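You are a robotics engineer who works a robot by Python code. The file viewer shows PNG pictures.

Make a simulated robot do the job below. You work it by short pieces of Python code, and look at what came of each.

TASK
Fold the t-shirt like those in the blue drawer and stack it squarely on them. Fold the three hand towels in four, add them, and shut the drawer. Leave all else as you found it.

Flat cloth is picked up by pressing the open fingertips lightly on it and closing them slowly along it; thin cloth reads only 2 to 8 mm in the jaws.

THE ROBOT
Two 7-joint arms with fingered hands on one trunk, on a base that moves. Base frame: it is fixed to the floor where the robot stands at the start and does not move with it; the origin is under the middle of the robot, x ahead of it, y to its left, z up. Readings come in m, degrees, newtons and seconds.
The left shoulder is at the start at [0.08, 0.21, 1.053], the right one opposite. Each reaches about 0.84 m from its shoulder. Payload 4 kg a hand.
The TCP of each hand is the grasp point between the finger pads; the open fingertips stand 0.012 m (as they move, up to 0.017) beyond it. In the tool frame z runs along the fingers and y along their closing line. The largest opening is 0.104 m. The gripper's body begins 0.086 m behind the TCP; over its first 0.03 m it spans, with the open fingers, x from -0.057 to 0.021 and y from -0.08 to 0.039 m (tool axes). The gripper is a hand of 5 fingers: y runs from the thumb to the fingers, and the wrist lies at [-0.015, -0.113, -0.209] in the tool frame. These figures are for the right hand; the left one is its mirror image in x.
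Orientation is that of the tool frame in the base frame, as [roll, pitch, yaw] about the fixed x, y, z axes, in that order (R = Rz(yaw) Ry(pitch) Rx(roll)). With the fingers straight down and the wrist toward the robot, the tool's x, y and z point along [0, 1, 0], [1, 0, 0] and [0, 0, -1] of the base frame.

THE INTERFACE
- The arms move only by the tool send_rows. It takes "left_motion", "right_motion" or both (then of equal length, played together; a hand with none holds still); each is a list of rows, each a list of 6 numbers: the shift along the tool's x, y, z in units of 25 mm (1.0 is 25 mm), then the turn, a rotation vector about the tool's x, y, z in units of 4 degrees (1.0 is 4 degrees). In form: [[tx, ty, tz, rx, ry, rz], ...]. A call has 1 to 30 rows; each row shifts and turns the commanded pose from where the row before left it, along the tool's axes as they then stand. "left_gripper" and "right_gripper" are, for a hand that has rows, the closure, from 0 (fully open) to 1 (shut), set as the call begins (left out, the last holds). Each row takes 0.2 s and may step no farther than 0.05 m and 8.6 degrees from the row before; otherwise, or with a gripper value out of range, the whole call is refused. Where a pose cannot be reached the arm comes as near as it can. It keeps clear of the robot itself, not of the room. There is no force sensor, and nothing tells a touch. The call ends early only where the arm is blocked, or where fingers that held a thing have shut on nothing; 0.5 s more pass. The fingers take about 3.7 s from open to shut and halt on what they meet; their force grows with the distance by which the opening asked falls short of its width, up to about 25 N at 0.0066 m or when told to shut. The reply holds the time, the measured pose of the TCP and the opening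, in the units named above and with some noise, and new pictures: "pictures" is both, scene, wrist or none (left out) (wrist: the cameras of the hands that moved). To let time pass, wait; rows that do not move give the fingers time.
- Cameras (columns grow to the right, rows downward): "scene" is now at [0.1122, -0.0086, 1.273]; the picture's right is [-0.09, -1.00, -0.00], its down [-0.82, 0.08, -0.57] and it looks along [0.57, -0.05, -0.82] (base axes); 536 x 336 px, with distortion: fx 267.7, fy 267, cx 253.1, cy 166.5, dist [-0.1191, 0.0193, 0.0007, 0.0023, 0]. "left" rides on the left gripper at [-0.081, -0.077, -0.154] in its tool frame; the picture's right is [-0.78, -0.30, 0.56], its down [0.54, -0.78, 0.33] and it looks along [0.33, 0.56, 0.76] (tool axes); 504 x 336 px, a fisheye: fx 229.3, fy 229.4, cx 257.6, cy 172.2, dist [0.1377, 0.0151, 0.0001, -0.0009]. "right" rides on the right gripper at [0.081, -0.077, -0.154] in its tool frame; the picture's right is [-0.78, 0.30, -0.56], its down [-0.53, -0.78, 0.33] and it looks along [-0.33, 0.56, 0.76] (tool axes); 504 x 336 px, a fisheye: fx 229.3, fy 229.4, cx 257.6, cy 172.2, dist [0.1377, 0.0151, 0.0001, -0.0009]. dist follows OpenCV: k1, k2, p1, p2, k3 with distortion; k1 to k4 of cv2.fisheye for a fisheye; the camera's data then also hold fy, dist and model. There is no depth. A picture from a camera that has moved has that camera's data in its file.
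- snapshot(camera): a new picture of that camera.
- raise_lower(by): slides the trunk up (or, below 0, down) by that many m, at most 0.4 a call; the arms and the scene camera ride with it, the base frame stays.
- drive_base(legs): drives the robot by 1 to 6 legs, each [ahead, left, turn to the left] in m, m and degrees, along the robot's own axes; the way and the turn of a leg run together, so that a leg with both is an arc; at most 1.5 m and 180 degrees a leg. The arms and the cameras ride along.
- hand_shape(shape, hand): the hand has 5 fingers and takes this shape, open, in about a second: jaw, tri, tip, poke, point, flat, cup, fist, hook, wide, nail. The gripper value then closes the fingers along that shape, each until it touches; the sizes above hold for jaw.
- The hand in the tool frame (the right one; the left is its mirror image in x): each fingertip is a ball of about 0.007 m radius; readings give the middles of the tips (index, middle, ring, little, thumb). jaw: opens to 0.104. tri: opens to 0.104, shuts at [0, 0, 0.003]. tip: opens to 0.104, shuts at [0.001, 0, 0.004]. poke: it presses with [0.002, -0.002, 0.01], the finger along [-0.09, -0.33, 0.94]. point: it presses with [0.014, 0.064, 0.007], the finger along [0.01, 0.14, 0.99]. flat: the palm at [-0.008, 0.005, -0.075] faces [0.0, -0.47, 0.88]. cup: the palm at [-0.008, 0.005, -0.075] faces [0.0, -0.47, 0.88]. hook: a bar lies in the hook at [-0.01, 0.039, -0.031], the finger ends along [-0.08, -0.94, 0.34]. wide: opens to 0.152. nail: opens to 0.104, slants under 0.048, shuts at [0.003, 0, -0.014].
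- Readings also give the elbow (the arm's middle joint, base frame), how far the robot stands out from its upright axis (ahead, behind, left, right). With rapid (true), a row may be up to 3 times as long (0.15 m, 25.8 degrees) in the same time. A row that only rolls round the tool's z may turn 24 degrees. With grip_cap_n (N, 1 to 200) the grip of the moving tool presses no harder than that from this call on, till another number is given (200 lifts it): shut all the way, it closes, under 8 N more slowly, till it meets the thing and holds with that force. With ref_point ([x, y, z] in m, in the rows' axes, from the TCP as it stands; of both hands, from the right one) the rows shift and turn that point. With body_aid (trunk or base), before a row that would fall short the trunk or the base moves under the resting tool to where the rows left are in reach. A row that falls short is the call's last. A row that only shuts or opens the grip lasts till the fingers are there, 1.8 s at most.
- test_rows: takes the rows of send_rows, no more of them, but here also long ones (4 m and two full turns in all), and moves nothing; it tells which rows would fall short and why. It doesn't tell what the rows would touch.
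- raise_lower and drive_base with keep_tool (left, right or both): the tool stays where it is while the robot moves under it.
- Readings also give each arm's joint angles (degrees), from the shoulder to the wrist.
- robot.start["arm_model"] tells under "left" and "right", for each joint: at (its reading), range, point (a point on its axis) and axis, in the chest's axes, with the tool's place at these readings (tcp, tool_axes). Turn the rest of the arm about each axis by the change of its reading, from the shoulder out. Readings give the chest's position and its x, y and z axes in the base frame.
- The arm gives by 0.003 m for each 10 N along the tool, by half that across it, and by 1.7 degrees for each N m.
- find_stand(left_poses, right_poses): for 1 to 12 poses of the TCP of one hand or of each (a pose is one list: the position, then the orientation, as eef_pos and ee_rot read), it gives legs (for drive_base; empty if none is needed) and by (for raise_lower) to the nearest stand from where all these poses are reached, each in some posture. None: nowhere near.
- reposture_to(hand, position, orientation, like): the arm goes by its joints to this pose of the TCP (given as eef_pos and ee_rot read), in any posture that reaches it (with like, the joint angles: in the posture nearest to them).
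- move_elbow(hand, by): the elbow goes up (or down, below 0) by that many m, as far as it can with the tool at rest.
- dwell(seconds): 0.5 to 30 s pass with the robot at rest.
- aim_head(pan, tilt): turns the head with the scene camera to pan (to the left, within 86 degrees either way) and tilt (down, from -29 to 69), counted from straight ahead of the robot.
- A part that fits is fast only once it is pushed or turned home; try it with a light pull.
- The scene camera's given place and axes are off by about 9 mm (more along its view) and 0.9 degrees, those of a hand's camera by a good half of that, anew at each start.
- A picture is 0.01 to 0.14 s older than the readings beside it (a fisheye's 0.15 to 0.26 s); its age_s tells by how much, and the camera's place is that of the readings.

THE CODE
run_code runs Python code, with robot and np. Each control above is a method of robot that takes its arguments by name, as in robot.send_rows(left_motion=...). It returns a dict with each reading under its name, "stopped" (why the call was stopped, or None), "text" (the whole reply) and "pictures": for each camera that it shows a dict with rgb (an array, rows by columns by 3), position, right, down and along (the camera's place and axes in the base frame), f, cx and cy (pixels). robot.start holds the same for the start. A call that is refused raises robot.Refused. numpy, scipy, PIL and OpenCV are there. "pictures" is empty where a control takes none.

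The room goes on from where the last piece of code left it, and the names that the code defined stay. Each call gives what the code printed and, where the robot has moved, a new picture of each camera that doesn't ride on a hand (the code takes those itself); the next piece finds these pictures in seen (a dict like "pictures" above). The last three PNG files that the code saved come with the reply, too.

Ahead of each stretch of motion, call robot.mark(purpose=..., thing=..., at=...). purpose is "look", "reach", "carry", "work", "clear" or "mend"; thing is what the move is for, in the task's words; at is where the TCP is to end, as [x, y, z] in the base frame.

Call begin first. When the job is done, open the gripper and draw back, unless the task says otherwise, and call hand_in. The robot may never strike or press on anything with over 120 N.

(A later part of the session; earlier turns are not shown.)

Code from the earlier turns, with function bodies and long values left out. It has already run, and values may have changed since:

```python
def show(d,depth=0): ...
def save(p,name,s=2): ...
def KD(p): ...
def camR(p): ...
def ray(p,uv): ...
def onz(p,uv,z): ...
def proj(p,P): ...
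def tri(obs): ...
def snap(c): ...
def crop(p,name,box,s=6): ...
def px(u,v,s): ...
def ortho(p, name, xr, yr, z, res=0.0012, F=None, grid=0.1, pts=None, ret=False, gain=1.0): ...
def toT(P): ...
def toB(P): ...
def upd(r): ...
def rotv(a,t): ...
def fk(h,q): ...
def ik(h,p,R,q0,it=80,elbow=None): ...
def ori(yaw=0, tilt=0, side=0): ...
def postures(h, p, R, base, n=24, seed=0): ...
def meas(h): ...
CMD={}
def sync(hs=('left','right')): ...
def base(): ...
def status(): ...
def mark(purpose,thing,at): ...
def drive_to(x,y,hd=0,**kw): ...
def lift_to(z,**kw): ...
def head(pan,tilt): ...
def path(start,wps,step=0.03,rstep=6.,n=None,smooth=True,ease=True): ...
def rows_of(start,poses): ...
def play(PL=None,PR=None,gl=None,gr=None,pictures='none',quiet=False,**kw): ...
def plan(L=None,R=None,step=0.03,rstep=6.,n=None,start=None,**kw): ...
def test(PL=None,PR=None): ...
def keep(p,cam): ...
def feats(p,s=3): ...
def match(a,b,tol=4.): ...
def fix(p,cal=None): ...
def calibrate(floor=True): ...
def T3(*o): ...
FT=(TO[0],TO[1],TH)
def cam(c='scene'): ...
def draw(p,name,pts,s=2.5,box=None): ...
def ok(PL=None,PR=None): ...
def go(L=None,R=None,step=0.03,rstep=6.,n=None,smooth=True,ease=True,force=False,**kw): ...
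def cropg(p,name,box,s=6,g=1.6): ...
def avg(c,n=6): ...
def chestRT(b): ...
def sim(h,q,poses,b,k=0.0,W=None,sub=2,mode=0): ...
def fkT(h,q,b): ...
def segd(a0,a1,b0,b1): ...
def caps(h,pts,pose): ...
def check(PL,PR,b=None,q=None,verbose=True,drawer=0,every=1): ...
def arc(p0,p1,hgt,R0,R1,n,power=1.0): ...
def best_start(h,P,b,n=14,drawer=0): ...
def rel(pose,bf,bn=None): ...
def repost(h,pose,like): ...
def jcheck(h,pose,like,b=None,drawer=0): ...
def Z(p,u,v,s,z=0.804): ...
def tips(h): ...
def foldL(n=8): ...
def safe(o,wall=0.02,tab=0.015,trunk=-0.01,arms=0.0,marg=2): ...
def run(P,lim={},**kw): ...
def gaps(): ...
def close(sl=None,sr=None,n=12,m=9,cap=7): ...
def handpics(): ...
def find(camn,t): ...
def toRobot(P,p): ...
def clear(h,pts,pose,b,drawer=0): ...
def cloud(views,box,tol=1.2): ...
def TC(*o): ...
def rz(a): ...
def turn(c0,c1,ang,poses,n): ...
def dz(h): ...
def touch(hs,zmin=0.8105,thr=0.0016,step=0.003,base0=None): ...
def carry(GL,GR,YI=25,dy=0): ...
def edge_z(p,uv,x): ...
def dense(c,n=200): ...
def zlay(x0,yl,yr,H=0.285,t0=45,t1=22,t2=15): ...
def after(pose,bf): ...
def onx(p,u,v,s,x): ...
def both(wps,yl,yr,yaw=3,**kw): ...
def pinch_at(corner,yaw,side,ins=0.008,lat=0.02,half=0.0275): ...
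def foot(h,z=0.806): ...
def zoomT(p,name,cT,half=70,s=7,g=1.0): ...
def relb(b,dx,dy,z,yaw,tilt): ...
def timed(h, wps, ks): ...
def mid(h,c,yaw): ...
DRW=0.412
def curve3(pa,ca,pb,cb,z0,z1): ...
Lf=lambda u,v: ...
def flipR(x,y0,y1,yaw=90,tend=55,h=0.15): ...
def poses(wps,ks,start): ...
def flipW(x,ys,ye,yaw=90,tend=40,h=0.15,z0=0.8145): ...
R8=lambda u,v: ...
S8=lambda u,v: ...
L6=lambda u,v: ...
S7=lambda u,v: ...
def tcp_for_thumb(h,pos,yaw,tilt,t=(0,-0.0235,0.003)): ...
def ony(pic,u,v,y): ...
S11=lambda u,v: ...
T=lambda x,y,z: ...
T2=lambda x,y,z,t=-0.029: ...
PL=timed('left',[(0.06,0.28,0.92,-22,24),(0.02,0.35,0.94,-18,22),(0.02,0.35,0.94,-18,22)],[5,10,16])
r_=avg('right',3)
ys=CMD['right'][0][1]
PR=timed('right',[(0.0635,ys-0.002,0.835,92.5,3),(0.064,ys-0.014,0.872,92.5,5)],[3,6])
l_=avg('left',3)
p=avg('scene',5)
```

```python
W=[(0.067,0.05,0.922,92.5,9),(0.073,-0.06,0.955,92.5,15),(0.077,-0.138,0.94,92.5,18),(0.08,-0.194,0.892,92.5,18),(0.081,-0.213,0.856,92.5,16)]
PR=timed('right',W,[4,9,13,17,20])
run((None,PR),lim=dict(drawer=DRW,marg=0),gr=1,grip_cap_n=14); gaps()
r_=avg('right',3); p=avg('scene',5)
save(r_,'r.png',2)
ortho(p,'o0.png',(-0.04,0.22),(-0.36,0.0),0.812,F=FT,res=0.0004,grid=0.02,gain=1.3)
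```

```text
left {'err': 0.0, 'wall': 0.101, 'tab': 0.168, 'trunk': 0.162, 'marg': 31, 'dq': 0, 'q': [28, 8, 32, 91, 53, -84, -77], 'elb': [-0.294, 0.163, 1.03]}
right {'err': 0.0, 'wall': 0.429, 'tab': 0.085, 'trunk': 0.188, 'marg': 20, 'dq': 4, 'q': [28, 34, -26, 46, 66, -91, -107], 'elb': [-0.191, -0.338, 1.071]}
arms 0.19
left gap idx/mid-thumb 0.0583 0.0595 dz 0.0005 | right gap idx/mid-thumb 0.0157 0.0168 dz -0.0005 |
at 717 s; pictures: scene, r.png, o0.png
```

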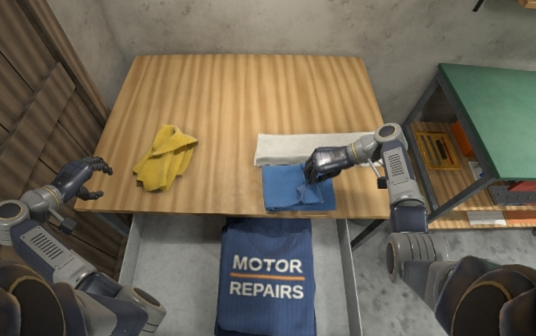

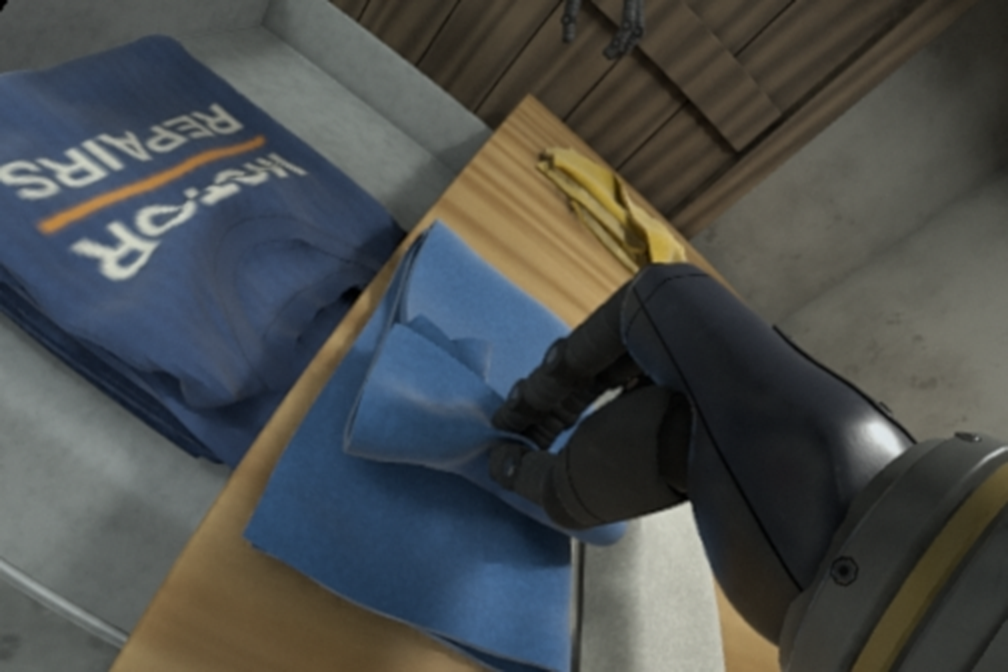

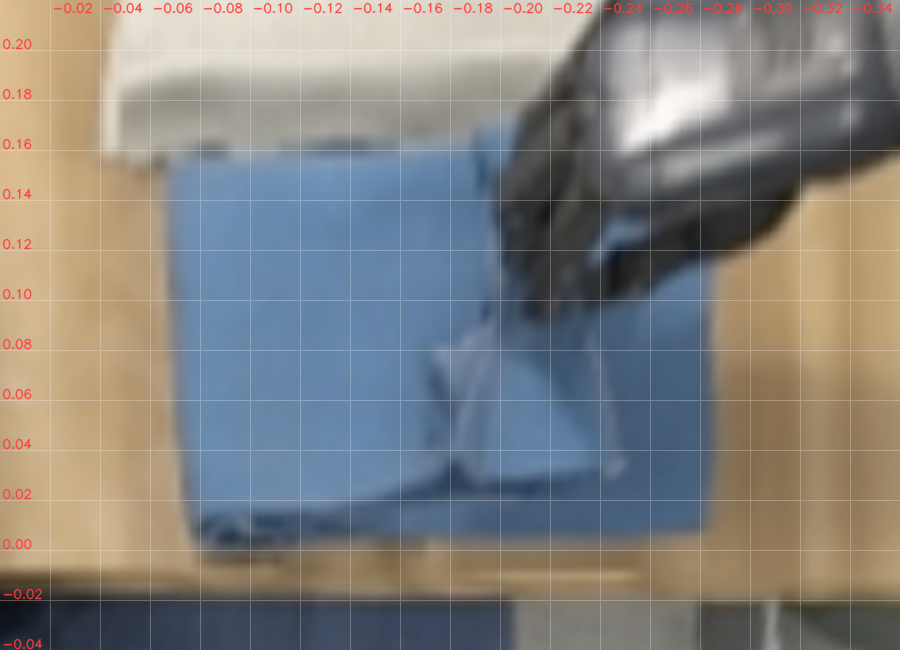

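```python
PR=timed('right',[(0.079,-0.212,0.837,92.5,14)],[3])
run((None,PR),lim=dict(drawer=DRW,marg=0))
PR=timed('right',[(0.079,-0.224,0.837,92.5,13),(0.077,-0.26,0.836,92.5,8),(0.076,-0.29,0.839,92.5,3),(0.078,-0.285,0.875,92.5,2)],[4,9,13,17])
run((None,PR),lim=dict(drawer=DRW,marg=0),gr=0.75,grip_cap_n=200); gaps()
r_=avg('right',4); p=avg('scene',6)
save(r_,'r.png',2)
ortho(p,'o0.png',(-0.04,0.22),(-0.36,0.0),0.812,F=FT,res=0.0004,grid=0.02,gain=1.3)
```

```text
left {'err': 0.0, 'wall': 0.101, 'tab': 0.168, 'trunk': 0.162, 'marg': 31, 'dq': 0, 'q': [28, 8, 31, 91, 53, -84, -77], 'elb': [-0.294, 0.163, 1.03]}
right {'err': 0.0, 'wall': 0.618, 'tab': 0.068, 'trunk': 0.211, 'marg': 24, 'dq': 2, 'q': [26, 33, -24, 44, 63, -89, -108], 'elb': [-0.192, -0.332, 1.069]}
arms 0.304
left {'err': 0.0, 'wall': 0.101, 'tab': 0.168, 'trunk': 0.162, 'marg': 31, 'dq': 0, 'q': [28, 8, 31, 91, 53, -84, -77], 'elb': [-0.294, 0.163, 1.03]}
right {'err': 0.0, 'wall': 0.619, 'tab': 0.068, 'trunk': 0.211, 'marg': 19, 'dq': 2, 'q': [34, 35, -29, 56, 54, -96, -101], 'elb': [-0.199, -0.357, 1.074]}
arms 0.304
left gap idx/mid-thumb 0.0583 0.0595 dz 0.0006 | right gap idx/mid-thumb 0.0413 0.0415 dz -0.0001 |
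at 722 s; pictures: scene, r.png, o0.png
```

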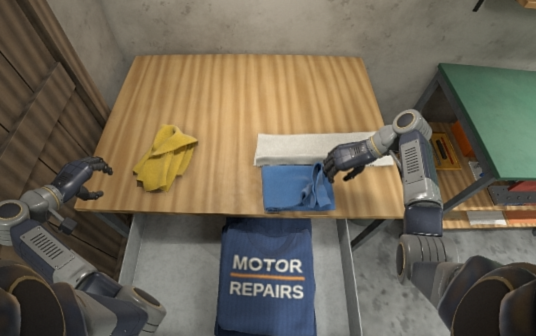

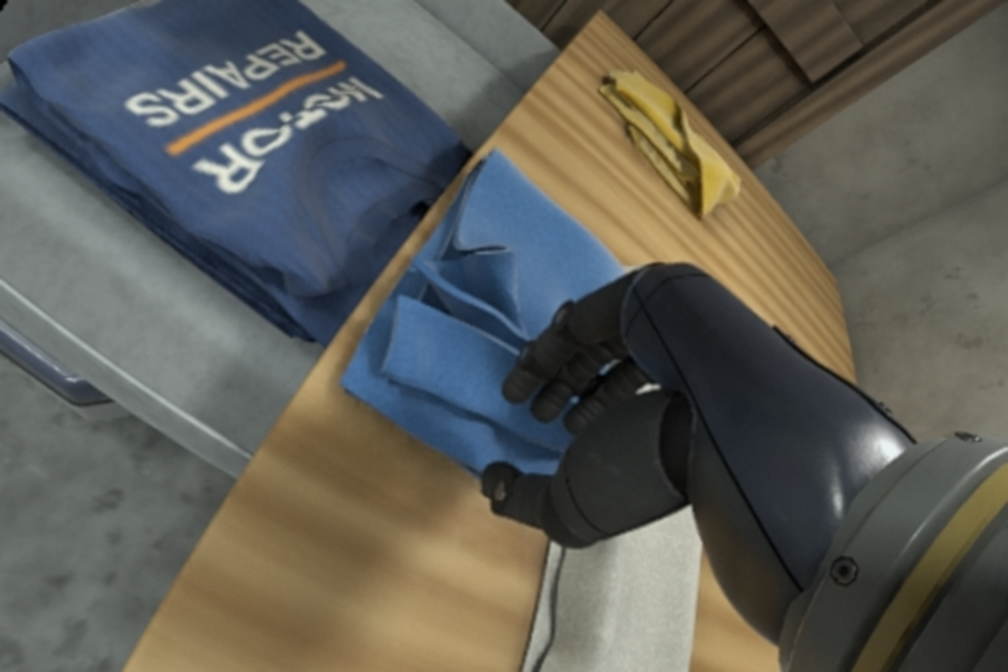

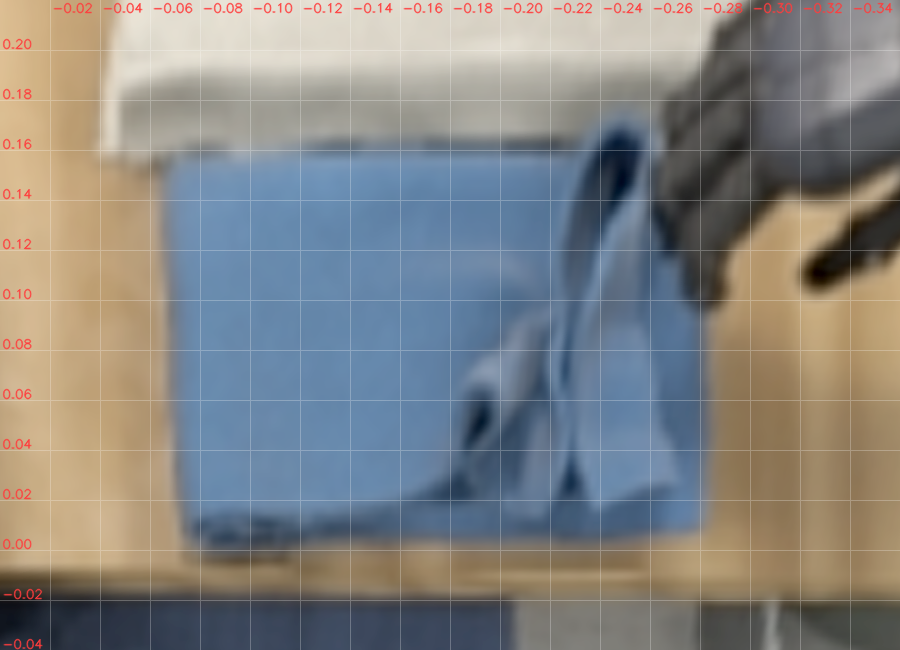

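```python
r_=avg('right',8); p=avg('scene',10)
cropg(r_,'r.png',(160,100,300,245),7,1.7); cropg(p,'c1.png',(258,152,345,218),12,1.5)
```

```text
at 722 s; pictures: r.png, c1.png
```

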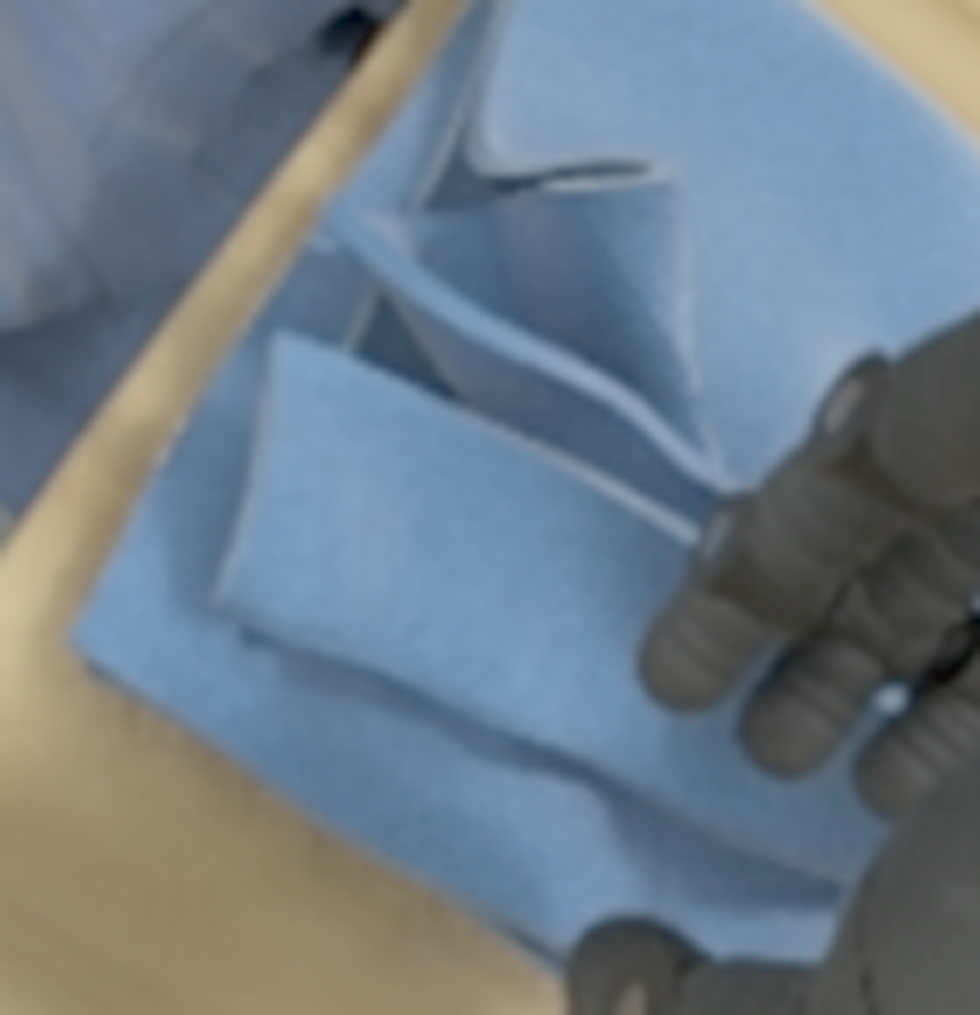

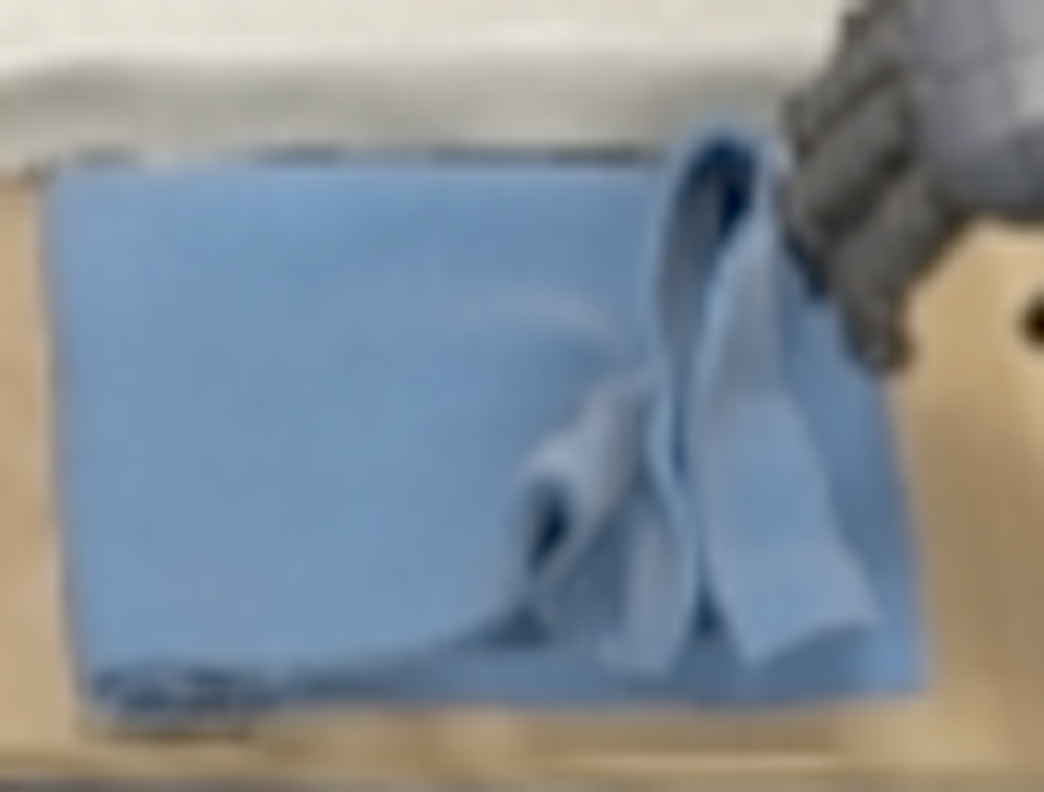

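```python
mark('work','blue hand towel',(0.105,-0.088,0.824))
PL=timed('left',[(0.05,0.16,0.94,-45,24),(0.095,-0.05,0.885,-78,26),(0.105,-0.088,0.84,-82,26),(0.105,-0.088,0.826,-82,26)],[7,15,19,21])
PR=timed('right',[(0.06,-0.25,0.885,90,6),(0.048,-0.19,0.875,90,8),(0.046,-0.168,0.858,90,8),(0.046,-0.168,0.858,90,8)],[7,15,19,21])
run((PL,PR),lim=dict(drawer=DRW,marg=0,arms=-0.01),gl=0.93,gr=0.8); gaps()
touch(['left'],zmin=0.818,thr=0.0016,step=0.002,base0={'left':0.0})
r_=avg('right',3); p=avg('scene',4); l_=avg('left',3)
save(l_,'l.png',2); cropg(p,'c1.png',(215,120,375,225),7,1.5)
```

```text
left {'err': 0.0, 'wall': 0.115, 'tab': 0.047, 'trunk': 0.148, 'marg': 31, 'dq': 6, 'q': [-8, 30, 2, 37, 68, -67, -105], 'elb': [-0.19, 0.139, 1.061]}
right {'err': 0.0, 'wall': 0.626, 'tab': 0.092, 'trunk': 0.193, 'marg': 17, 'dq': 1, 'q': [28, 22, -31, 67, 56, -88, -92], 'elb': [-0.24, -0.315, 1.046]}
arms 0.03
left gap idx/mid-thumb 0.021 0.0218 dz 0.0012 | right gap idx/mid-thumb 0.0364 0.0363 dz 0.0 | 
{'left': (np.float64(0.824), np.float64(0.0019))}
at 728 s; pictures: scene, l.png, c1.png
```

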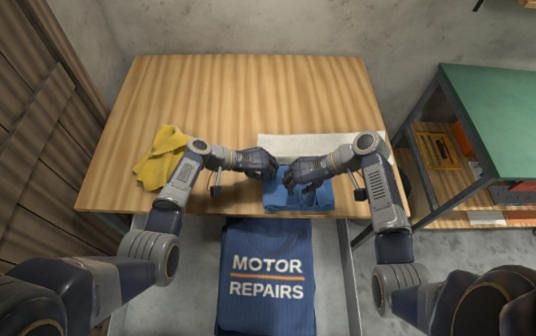

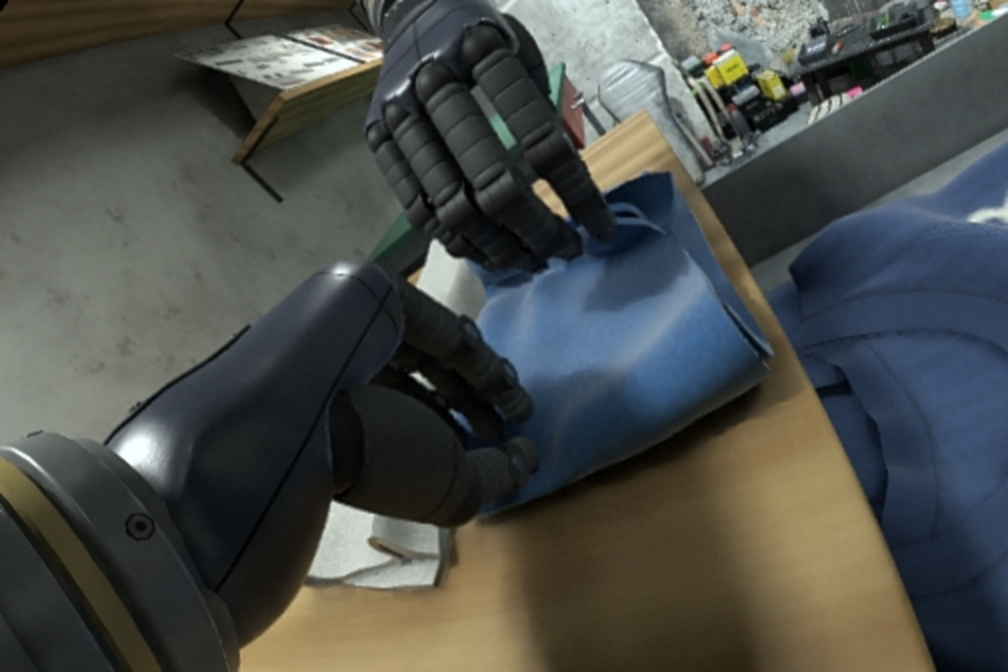

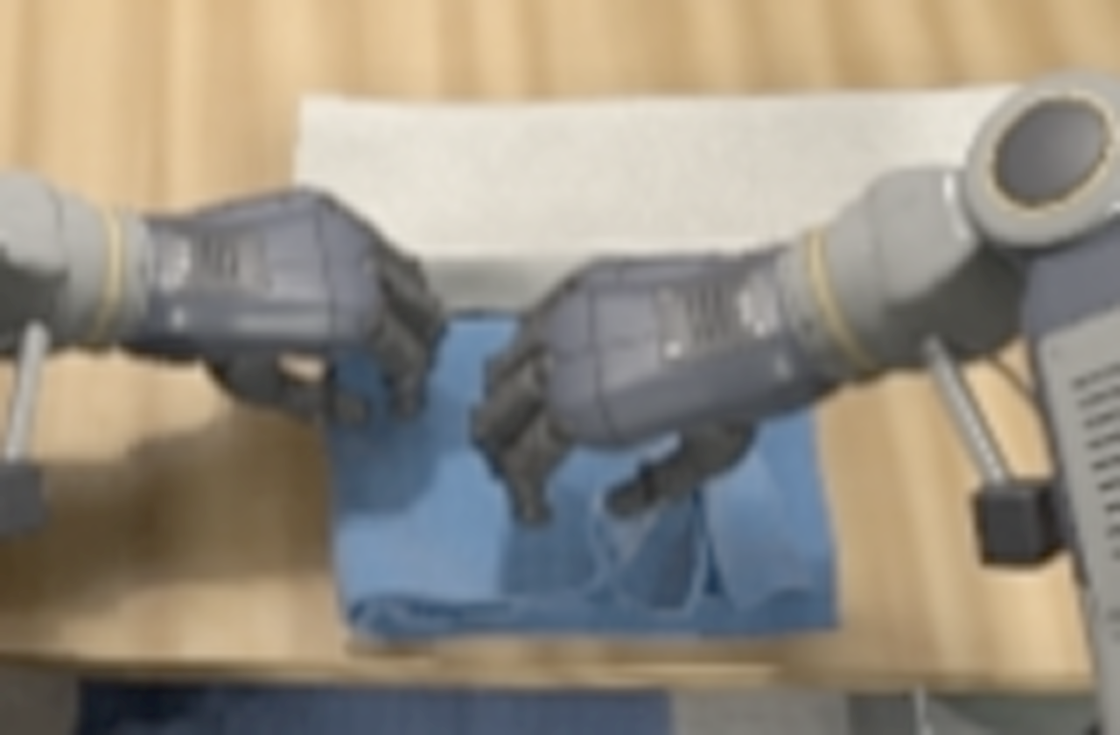

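```python
mark('work','blue hand towel',(0.036,-0.31,0.83))
PR=timed('right',[(0.046,-0.153,0.846,90,7),(0.046,-0.152,0.829,90,5),(0.044,-0.19,0.8275,90,4),(0.039,-0.275,0.8275,90,3),(0.038,-0.315,0.831,90,3),(0.05,-0.31,0.87,90,3)],[2,5,9,16,20,23])
run((None,PR),lim=dict(drawer=DRW,marg=0,arms=-0.01)); gaps()
r_=avg('right',4); p=avg('scene',6); l_=avg('left',3)
cropg(r_,'r.png',(130,90,310,260),6,1.7); cropg(p,'c1.png',(258,152,345,218),12,1.5)
```

```text
left {'err': 0.0, 'wall': 0.352, 'tab': 0.049, 'trunk': 0.18, 'marg': 36, 'dq': 0, 'q': [-9, 30, 3, 38, 67, -67, -104], 'elb': [-0.192, 0.138, 1.06]}
right {'err': 0.0, 'wall': 0.655, 'tab': 0.064, 'trunk': 0.19, 'marg': 16, 'dq': 3, 'q': [40, 30, -27, 61, 52, -99, -104], 'elb': [-0.224, -0.354, 1.061]}
arms 0.014
left gap idx/mid-thumb 0.0226 0.0234 dz 0.0021 | right gap idx/mid-thumb 0.035 0.0349 dz -0.0001 |
at 733 s; pictures: scene, r.png, c1.png
```

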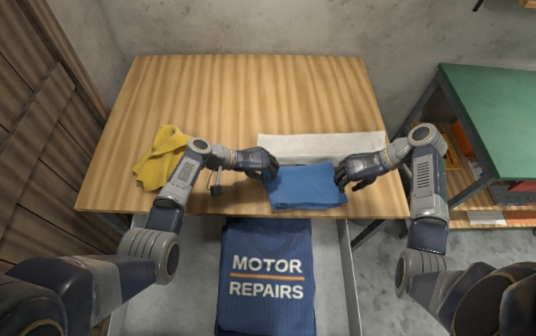

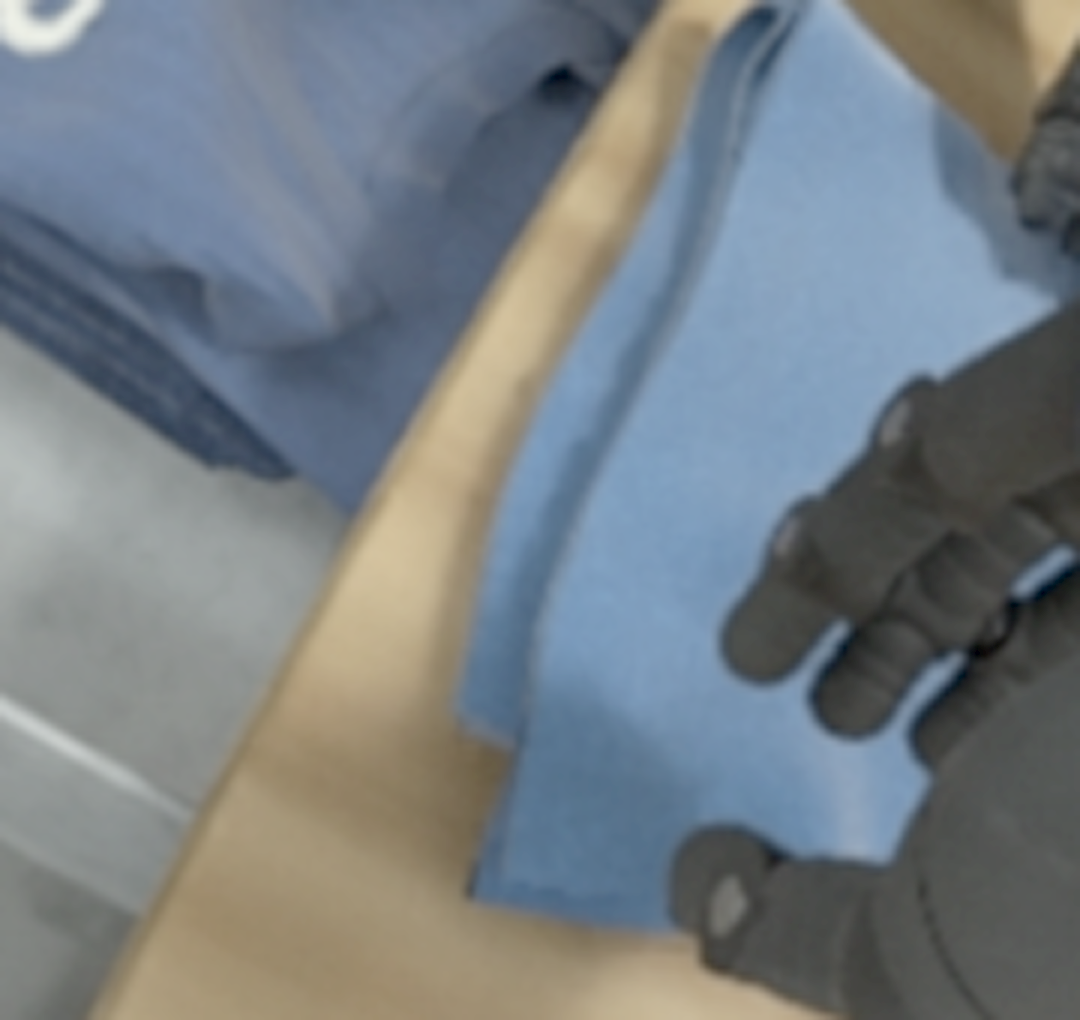

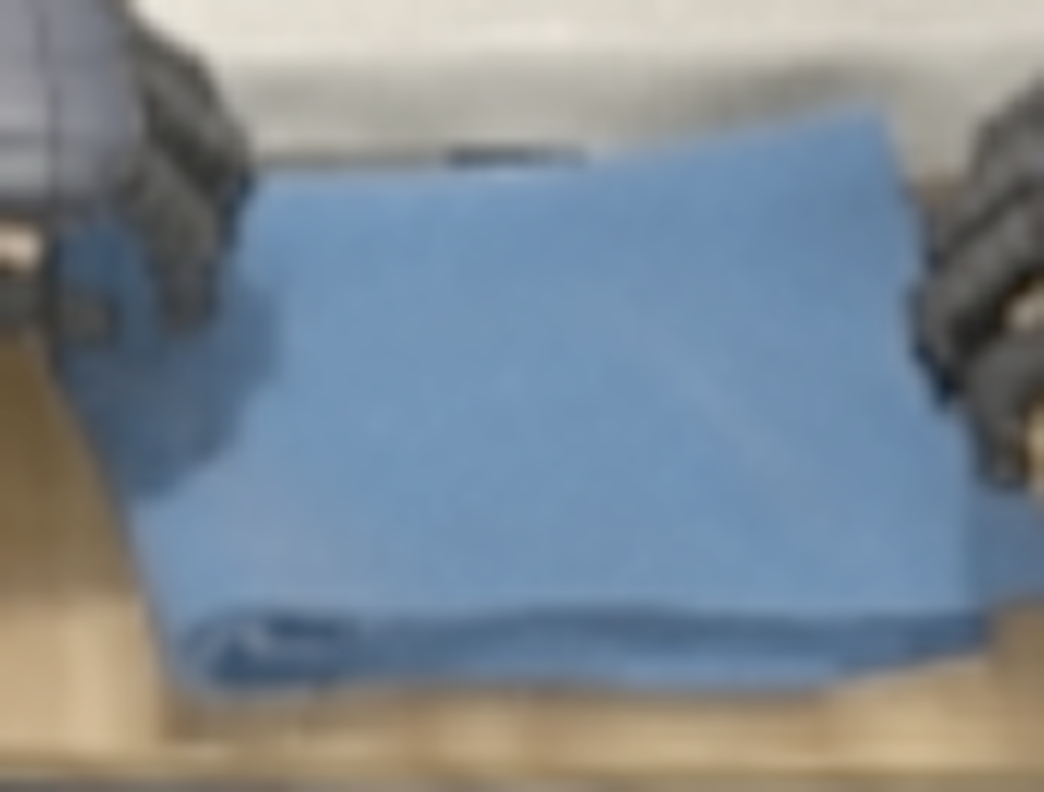

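```python
ortho(r_,'o1.png',(-0.02,0.2),(-0.36,-0.12),0.81,F=FT,res=0.0003,grid=0.02,gain=1.4,pts=foot('right'))
ortho(p,'o0.png',(-0.04,0.22),(-0.38,-0.02),0.811,F=FT,res=0.0004,grid=0.02,gain=1.3); save(l_,'l.png',2)
```

```text
at 733 s; pictures: o1.png, o0.png, l.png
```

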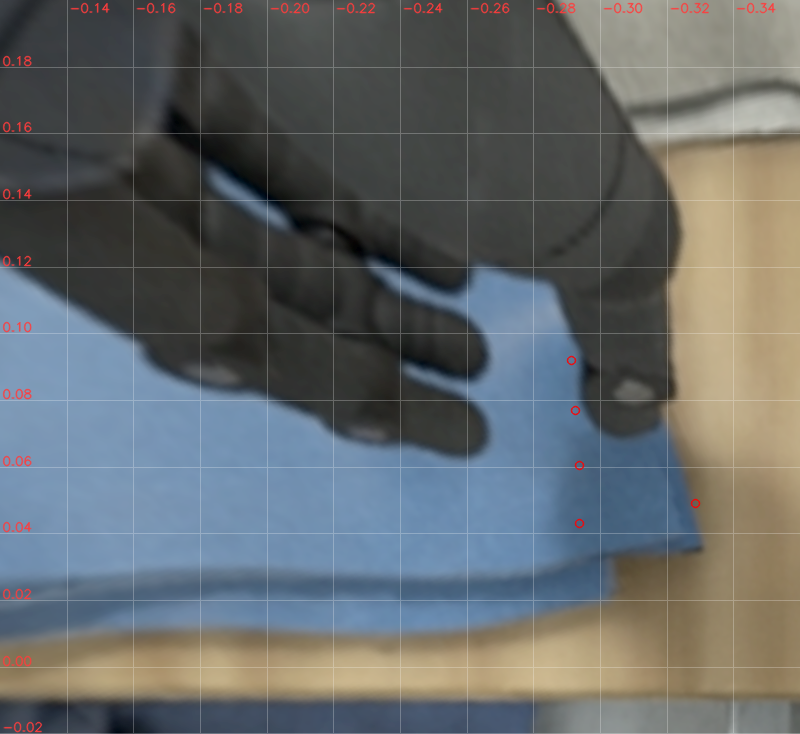

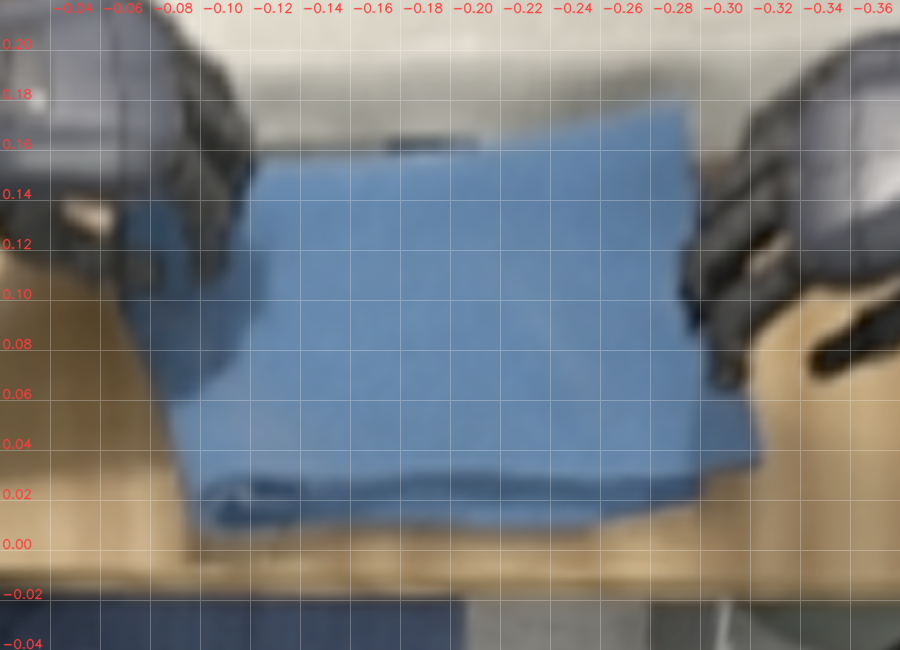

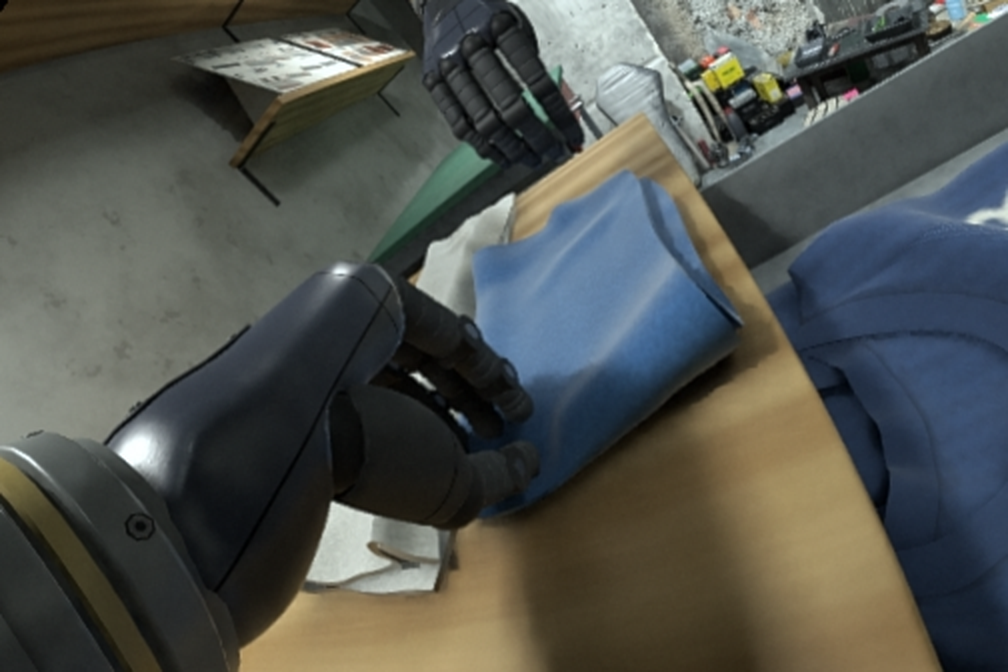

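```python
mark('reach','blue hand towel',(0.095,-0.247,0.82))
PL=timed('left',[(0.105,-0.085,0.86,-80,26),(0.07,0.02,0.91,-55,24),(0.03,0.12,0.92,-35,22)],[3,8,13])
PR=timed('right',[(0.075,-0.275,0.868,93,3),(0.095,-0.248,0.85,95,2),(0.095,-0.247,0.832,95,2)],[4,9,13])
run((PL,PR),lim=dict(drawer=DRW,marg=0,arms=-0.01),gl=0.57,gr=0.53); gaps()
r_=avg('right',3)
ortho(r_,'o1.png',(-0.02,0.2),(-0.36,-0.12),0.813,F=FT,res=0.0003,grid=0.02,gain=1.4,pts=foot('right'))
```

```text
left {'err': 0.0, 'wall': 0.282, 'tab': 0.057, 'trunk': 0.108, 'marg': 39, 'dq': 9, 'q': [4, -11, 13, 103, 54, -60, -66], 'elb': [-0.397, 0.149, 1.038]}
right {'err': 0.0, 'wall': 0.6, 'tab': 0.069, 'trunk': 0.21, 'marg': 16, 'dq': 2, 'q': [26, 37, -28, 44, 55, -88, -106], 'elb': [-0.176, -0.341, 1.08]}
arms 0.124
left gap idx/mid-thumb 0.0595 0.0601 dz 0.0006 | right gap idx/mid-thumb 0.0639 0.066 dz 0.0005 |
at 736 s; pictures: scene, o1.png
```

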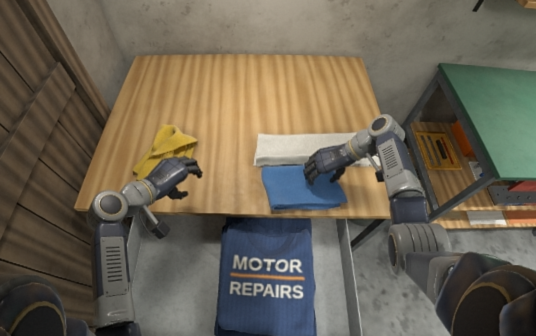

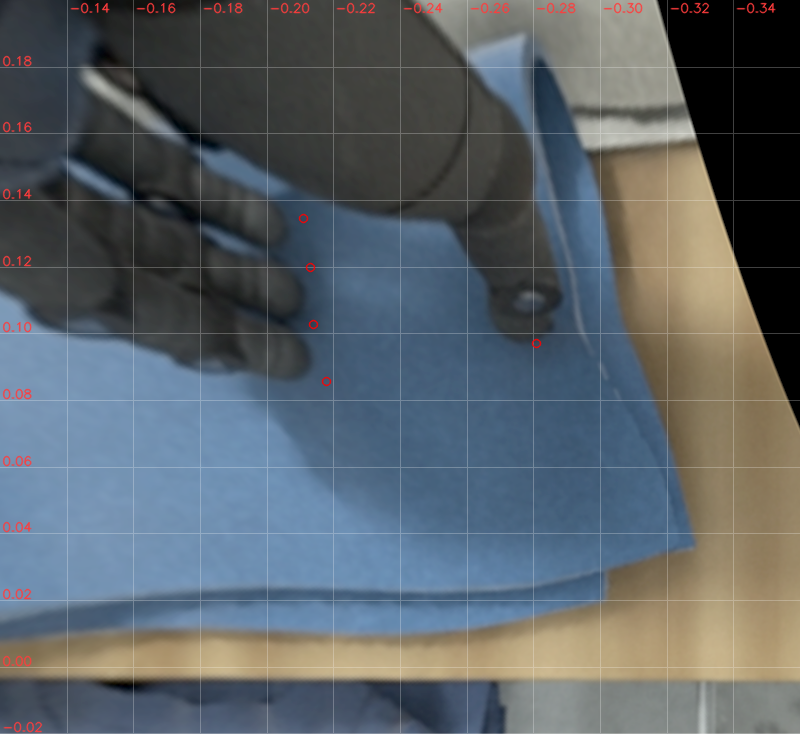

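```python
PR=timed('right',[(0.094,-0.241,0.828,96,2),(0.094,-0.241,0.8202,96,2)],[2,4])
run((None,PR),lim=dict(drawer=DRW,marg=0)); gaps()
close(None,0.019,n=13,m=10); gaps()
mark('carry','blue hand towel',(-0.24,0.2,0.70))
p0=CMD['right'][0]
PR=timed('right',[(p0[0]-0.001,p0[1]+0.002,0.84,96,2),(p0[0]-0.004,p0[1]+0.012,0.88,95,2)],[3,6])
run((None,PR),lim=dict(drawer=DRW,marg=0),gr=1,grip_cap_n=14); gaps()
r_=avg('right',4); p=avg('scene',6)
cropg(r_,'r.png',(130,130,330,336),5,1.8); cropg(p,'c1.png',(258,140,358,218),11,1.6)
```

```text
left {'err': 0.0, 'wall': 0.284, 'tab': 0.146, 'trunk': 0.107, 'marg': 44, 'dq': 0, 'q': [4, -11, 13, 103, 54, -60, -66], 'elb': [-0.399, 0.149, 1.038]}
right {'err': 0.0, 'wall': 0.598, 'tab': 0.057, 'trunk': 0.216, 'marg': 27, 'dq': 2, 'q': [23, 37, -26, 41, 54, -86, -108], 'elb': [-0.173, -0.334, 1.08]}
arms 0.292
left gap idx/mid-thumb 0.0595 0.0601 dz 0.0011 | right gap idx/mid-thumb 0.0639 0.0645 dz 0.0035 | 
left gap idx/mid-thumb 0.0595 0.0601 dz 0.0011 | right gap idx/mid-thumb 0.0287 0.0294 dz 0.0039 | 
left {'err': 0.0, 'wall': 0.285, 'tab': 0.147, 'trunk': 0.108, 'marg': 44, 'dq': 0, 'q': [4, -11, 13, 103, 54, -60, -66], 'elb': [-0.399, 0.149, 1.038]}
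right {'err': 0.0, 'wall': 0.601, 'tab': 0.062, 'trunk': 0.211, 'marg': 22, 'dq': 4, 'q': [23, 34, -27, 58, 53, -93, -95], 'elb': [-0.187, -0.329, 1.071]}
arms 0.258
left gap idx/mid-thumb 0.0595 0.0601 dz 0.001 | right gap idx/mid-thumb 0.0246 0.0247 dz 0.0 |
at 743 s; pictures: scene, r.png, c1.png
```

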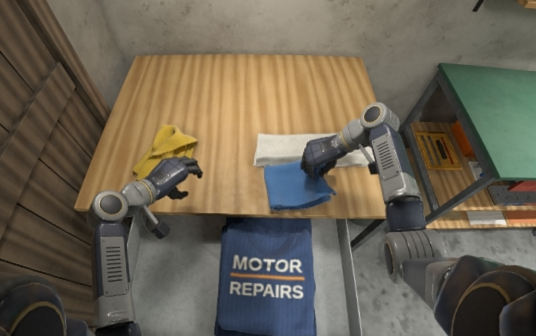

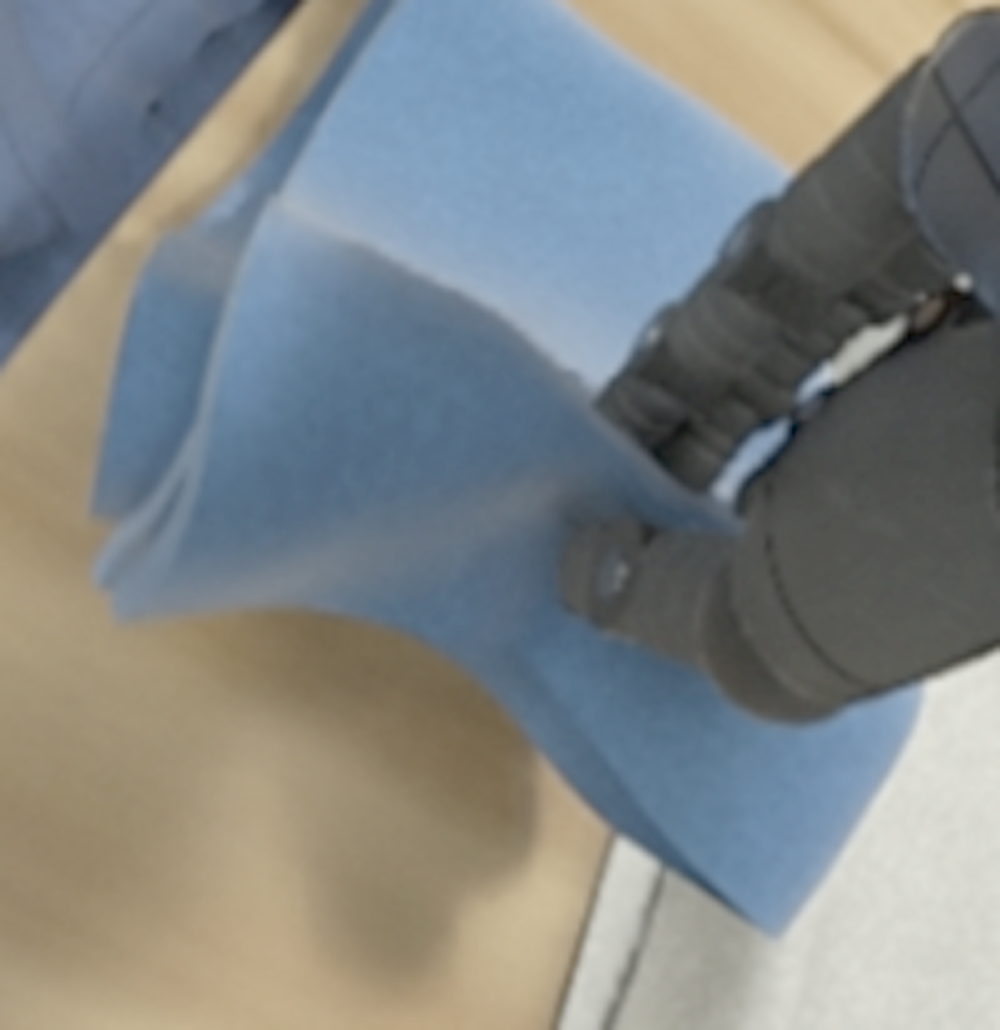

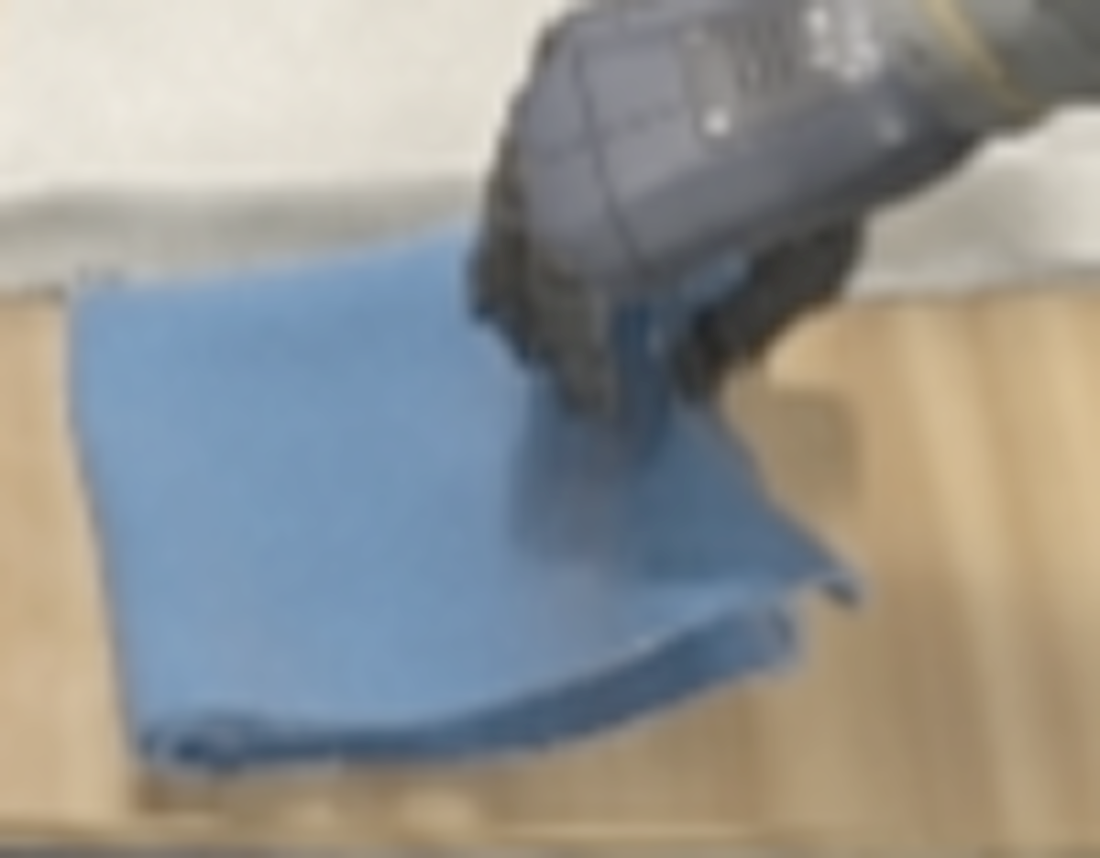

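```python
status()
```

```text
t 741.9 base [-0.401 -0.051  0.1    1.329] stands [0.55, 0.27, 0.35, 0.34]
left [0.0302 0.119  0.921 ] z [ 0.31 -0.22 -0.93] y [ 0.76 -0.53  0.38] w 0.0443 err [ 0.0002 -0.001   0.001 ] q [4, -11, 13, 103, 54, -60, -66] elb [-0.4   0.15  1.04]
right [ 0.087  -0.2099  0.88  ] z [-0.    0.03 -1.  ] y [-0.09  1.    0.03] w 0.0005 err [-0.001   0.0002  0.    ] q [25, 33, -28, 60, 54, -93, -95] elb [-0.19 -0.33  1.07]
at 743 s; pictures: none, as the robot has not moved
```

```python
s=avg('scene'); save(s,'s.png',2.4); l_=avg('left',3); r_=avg('right',3); save(l_,'l.png',2); save(r_,'r.png',2)
```

```text
at 743 s; pictures: s.png, l.png, r.png
```

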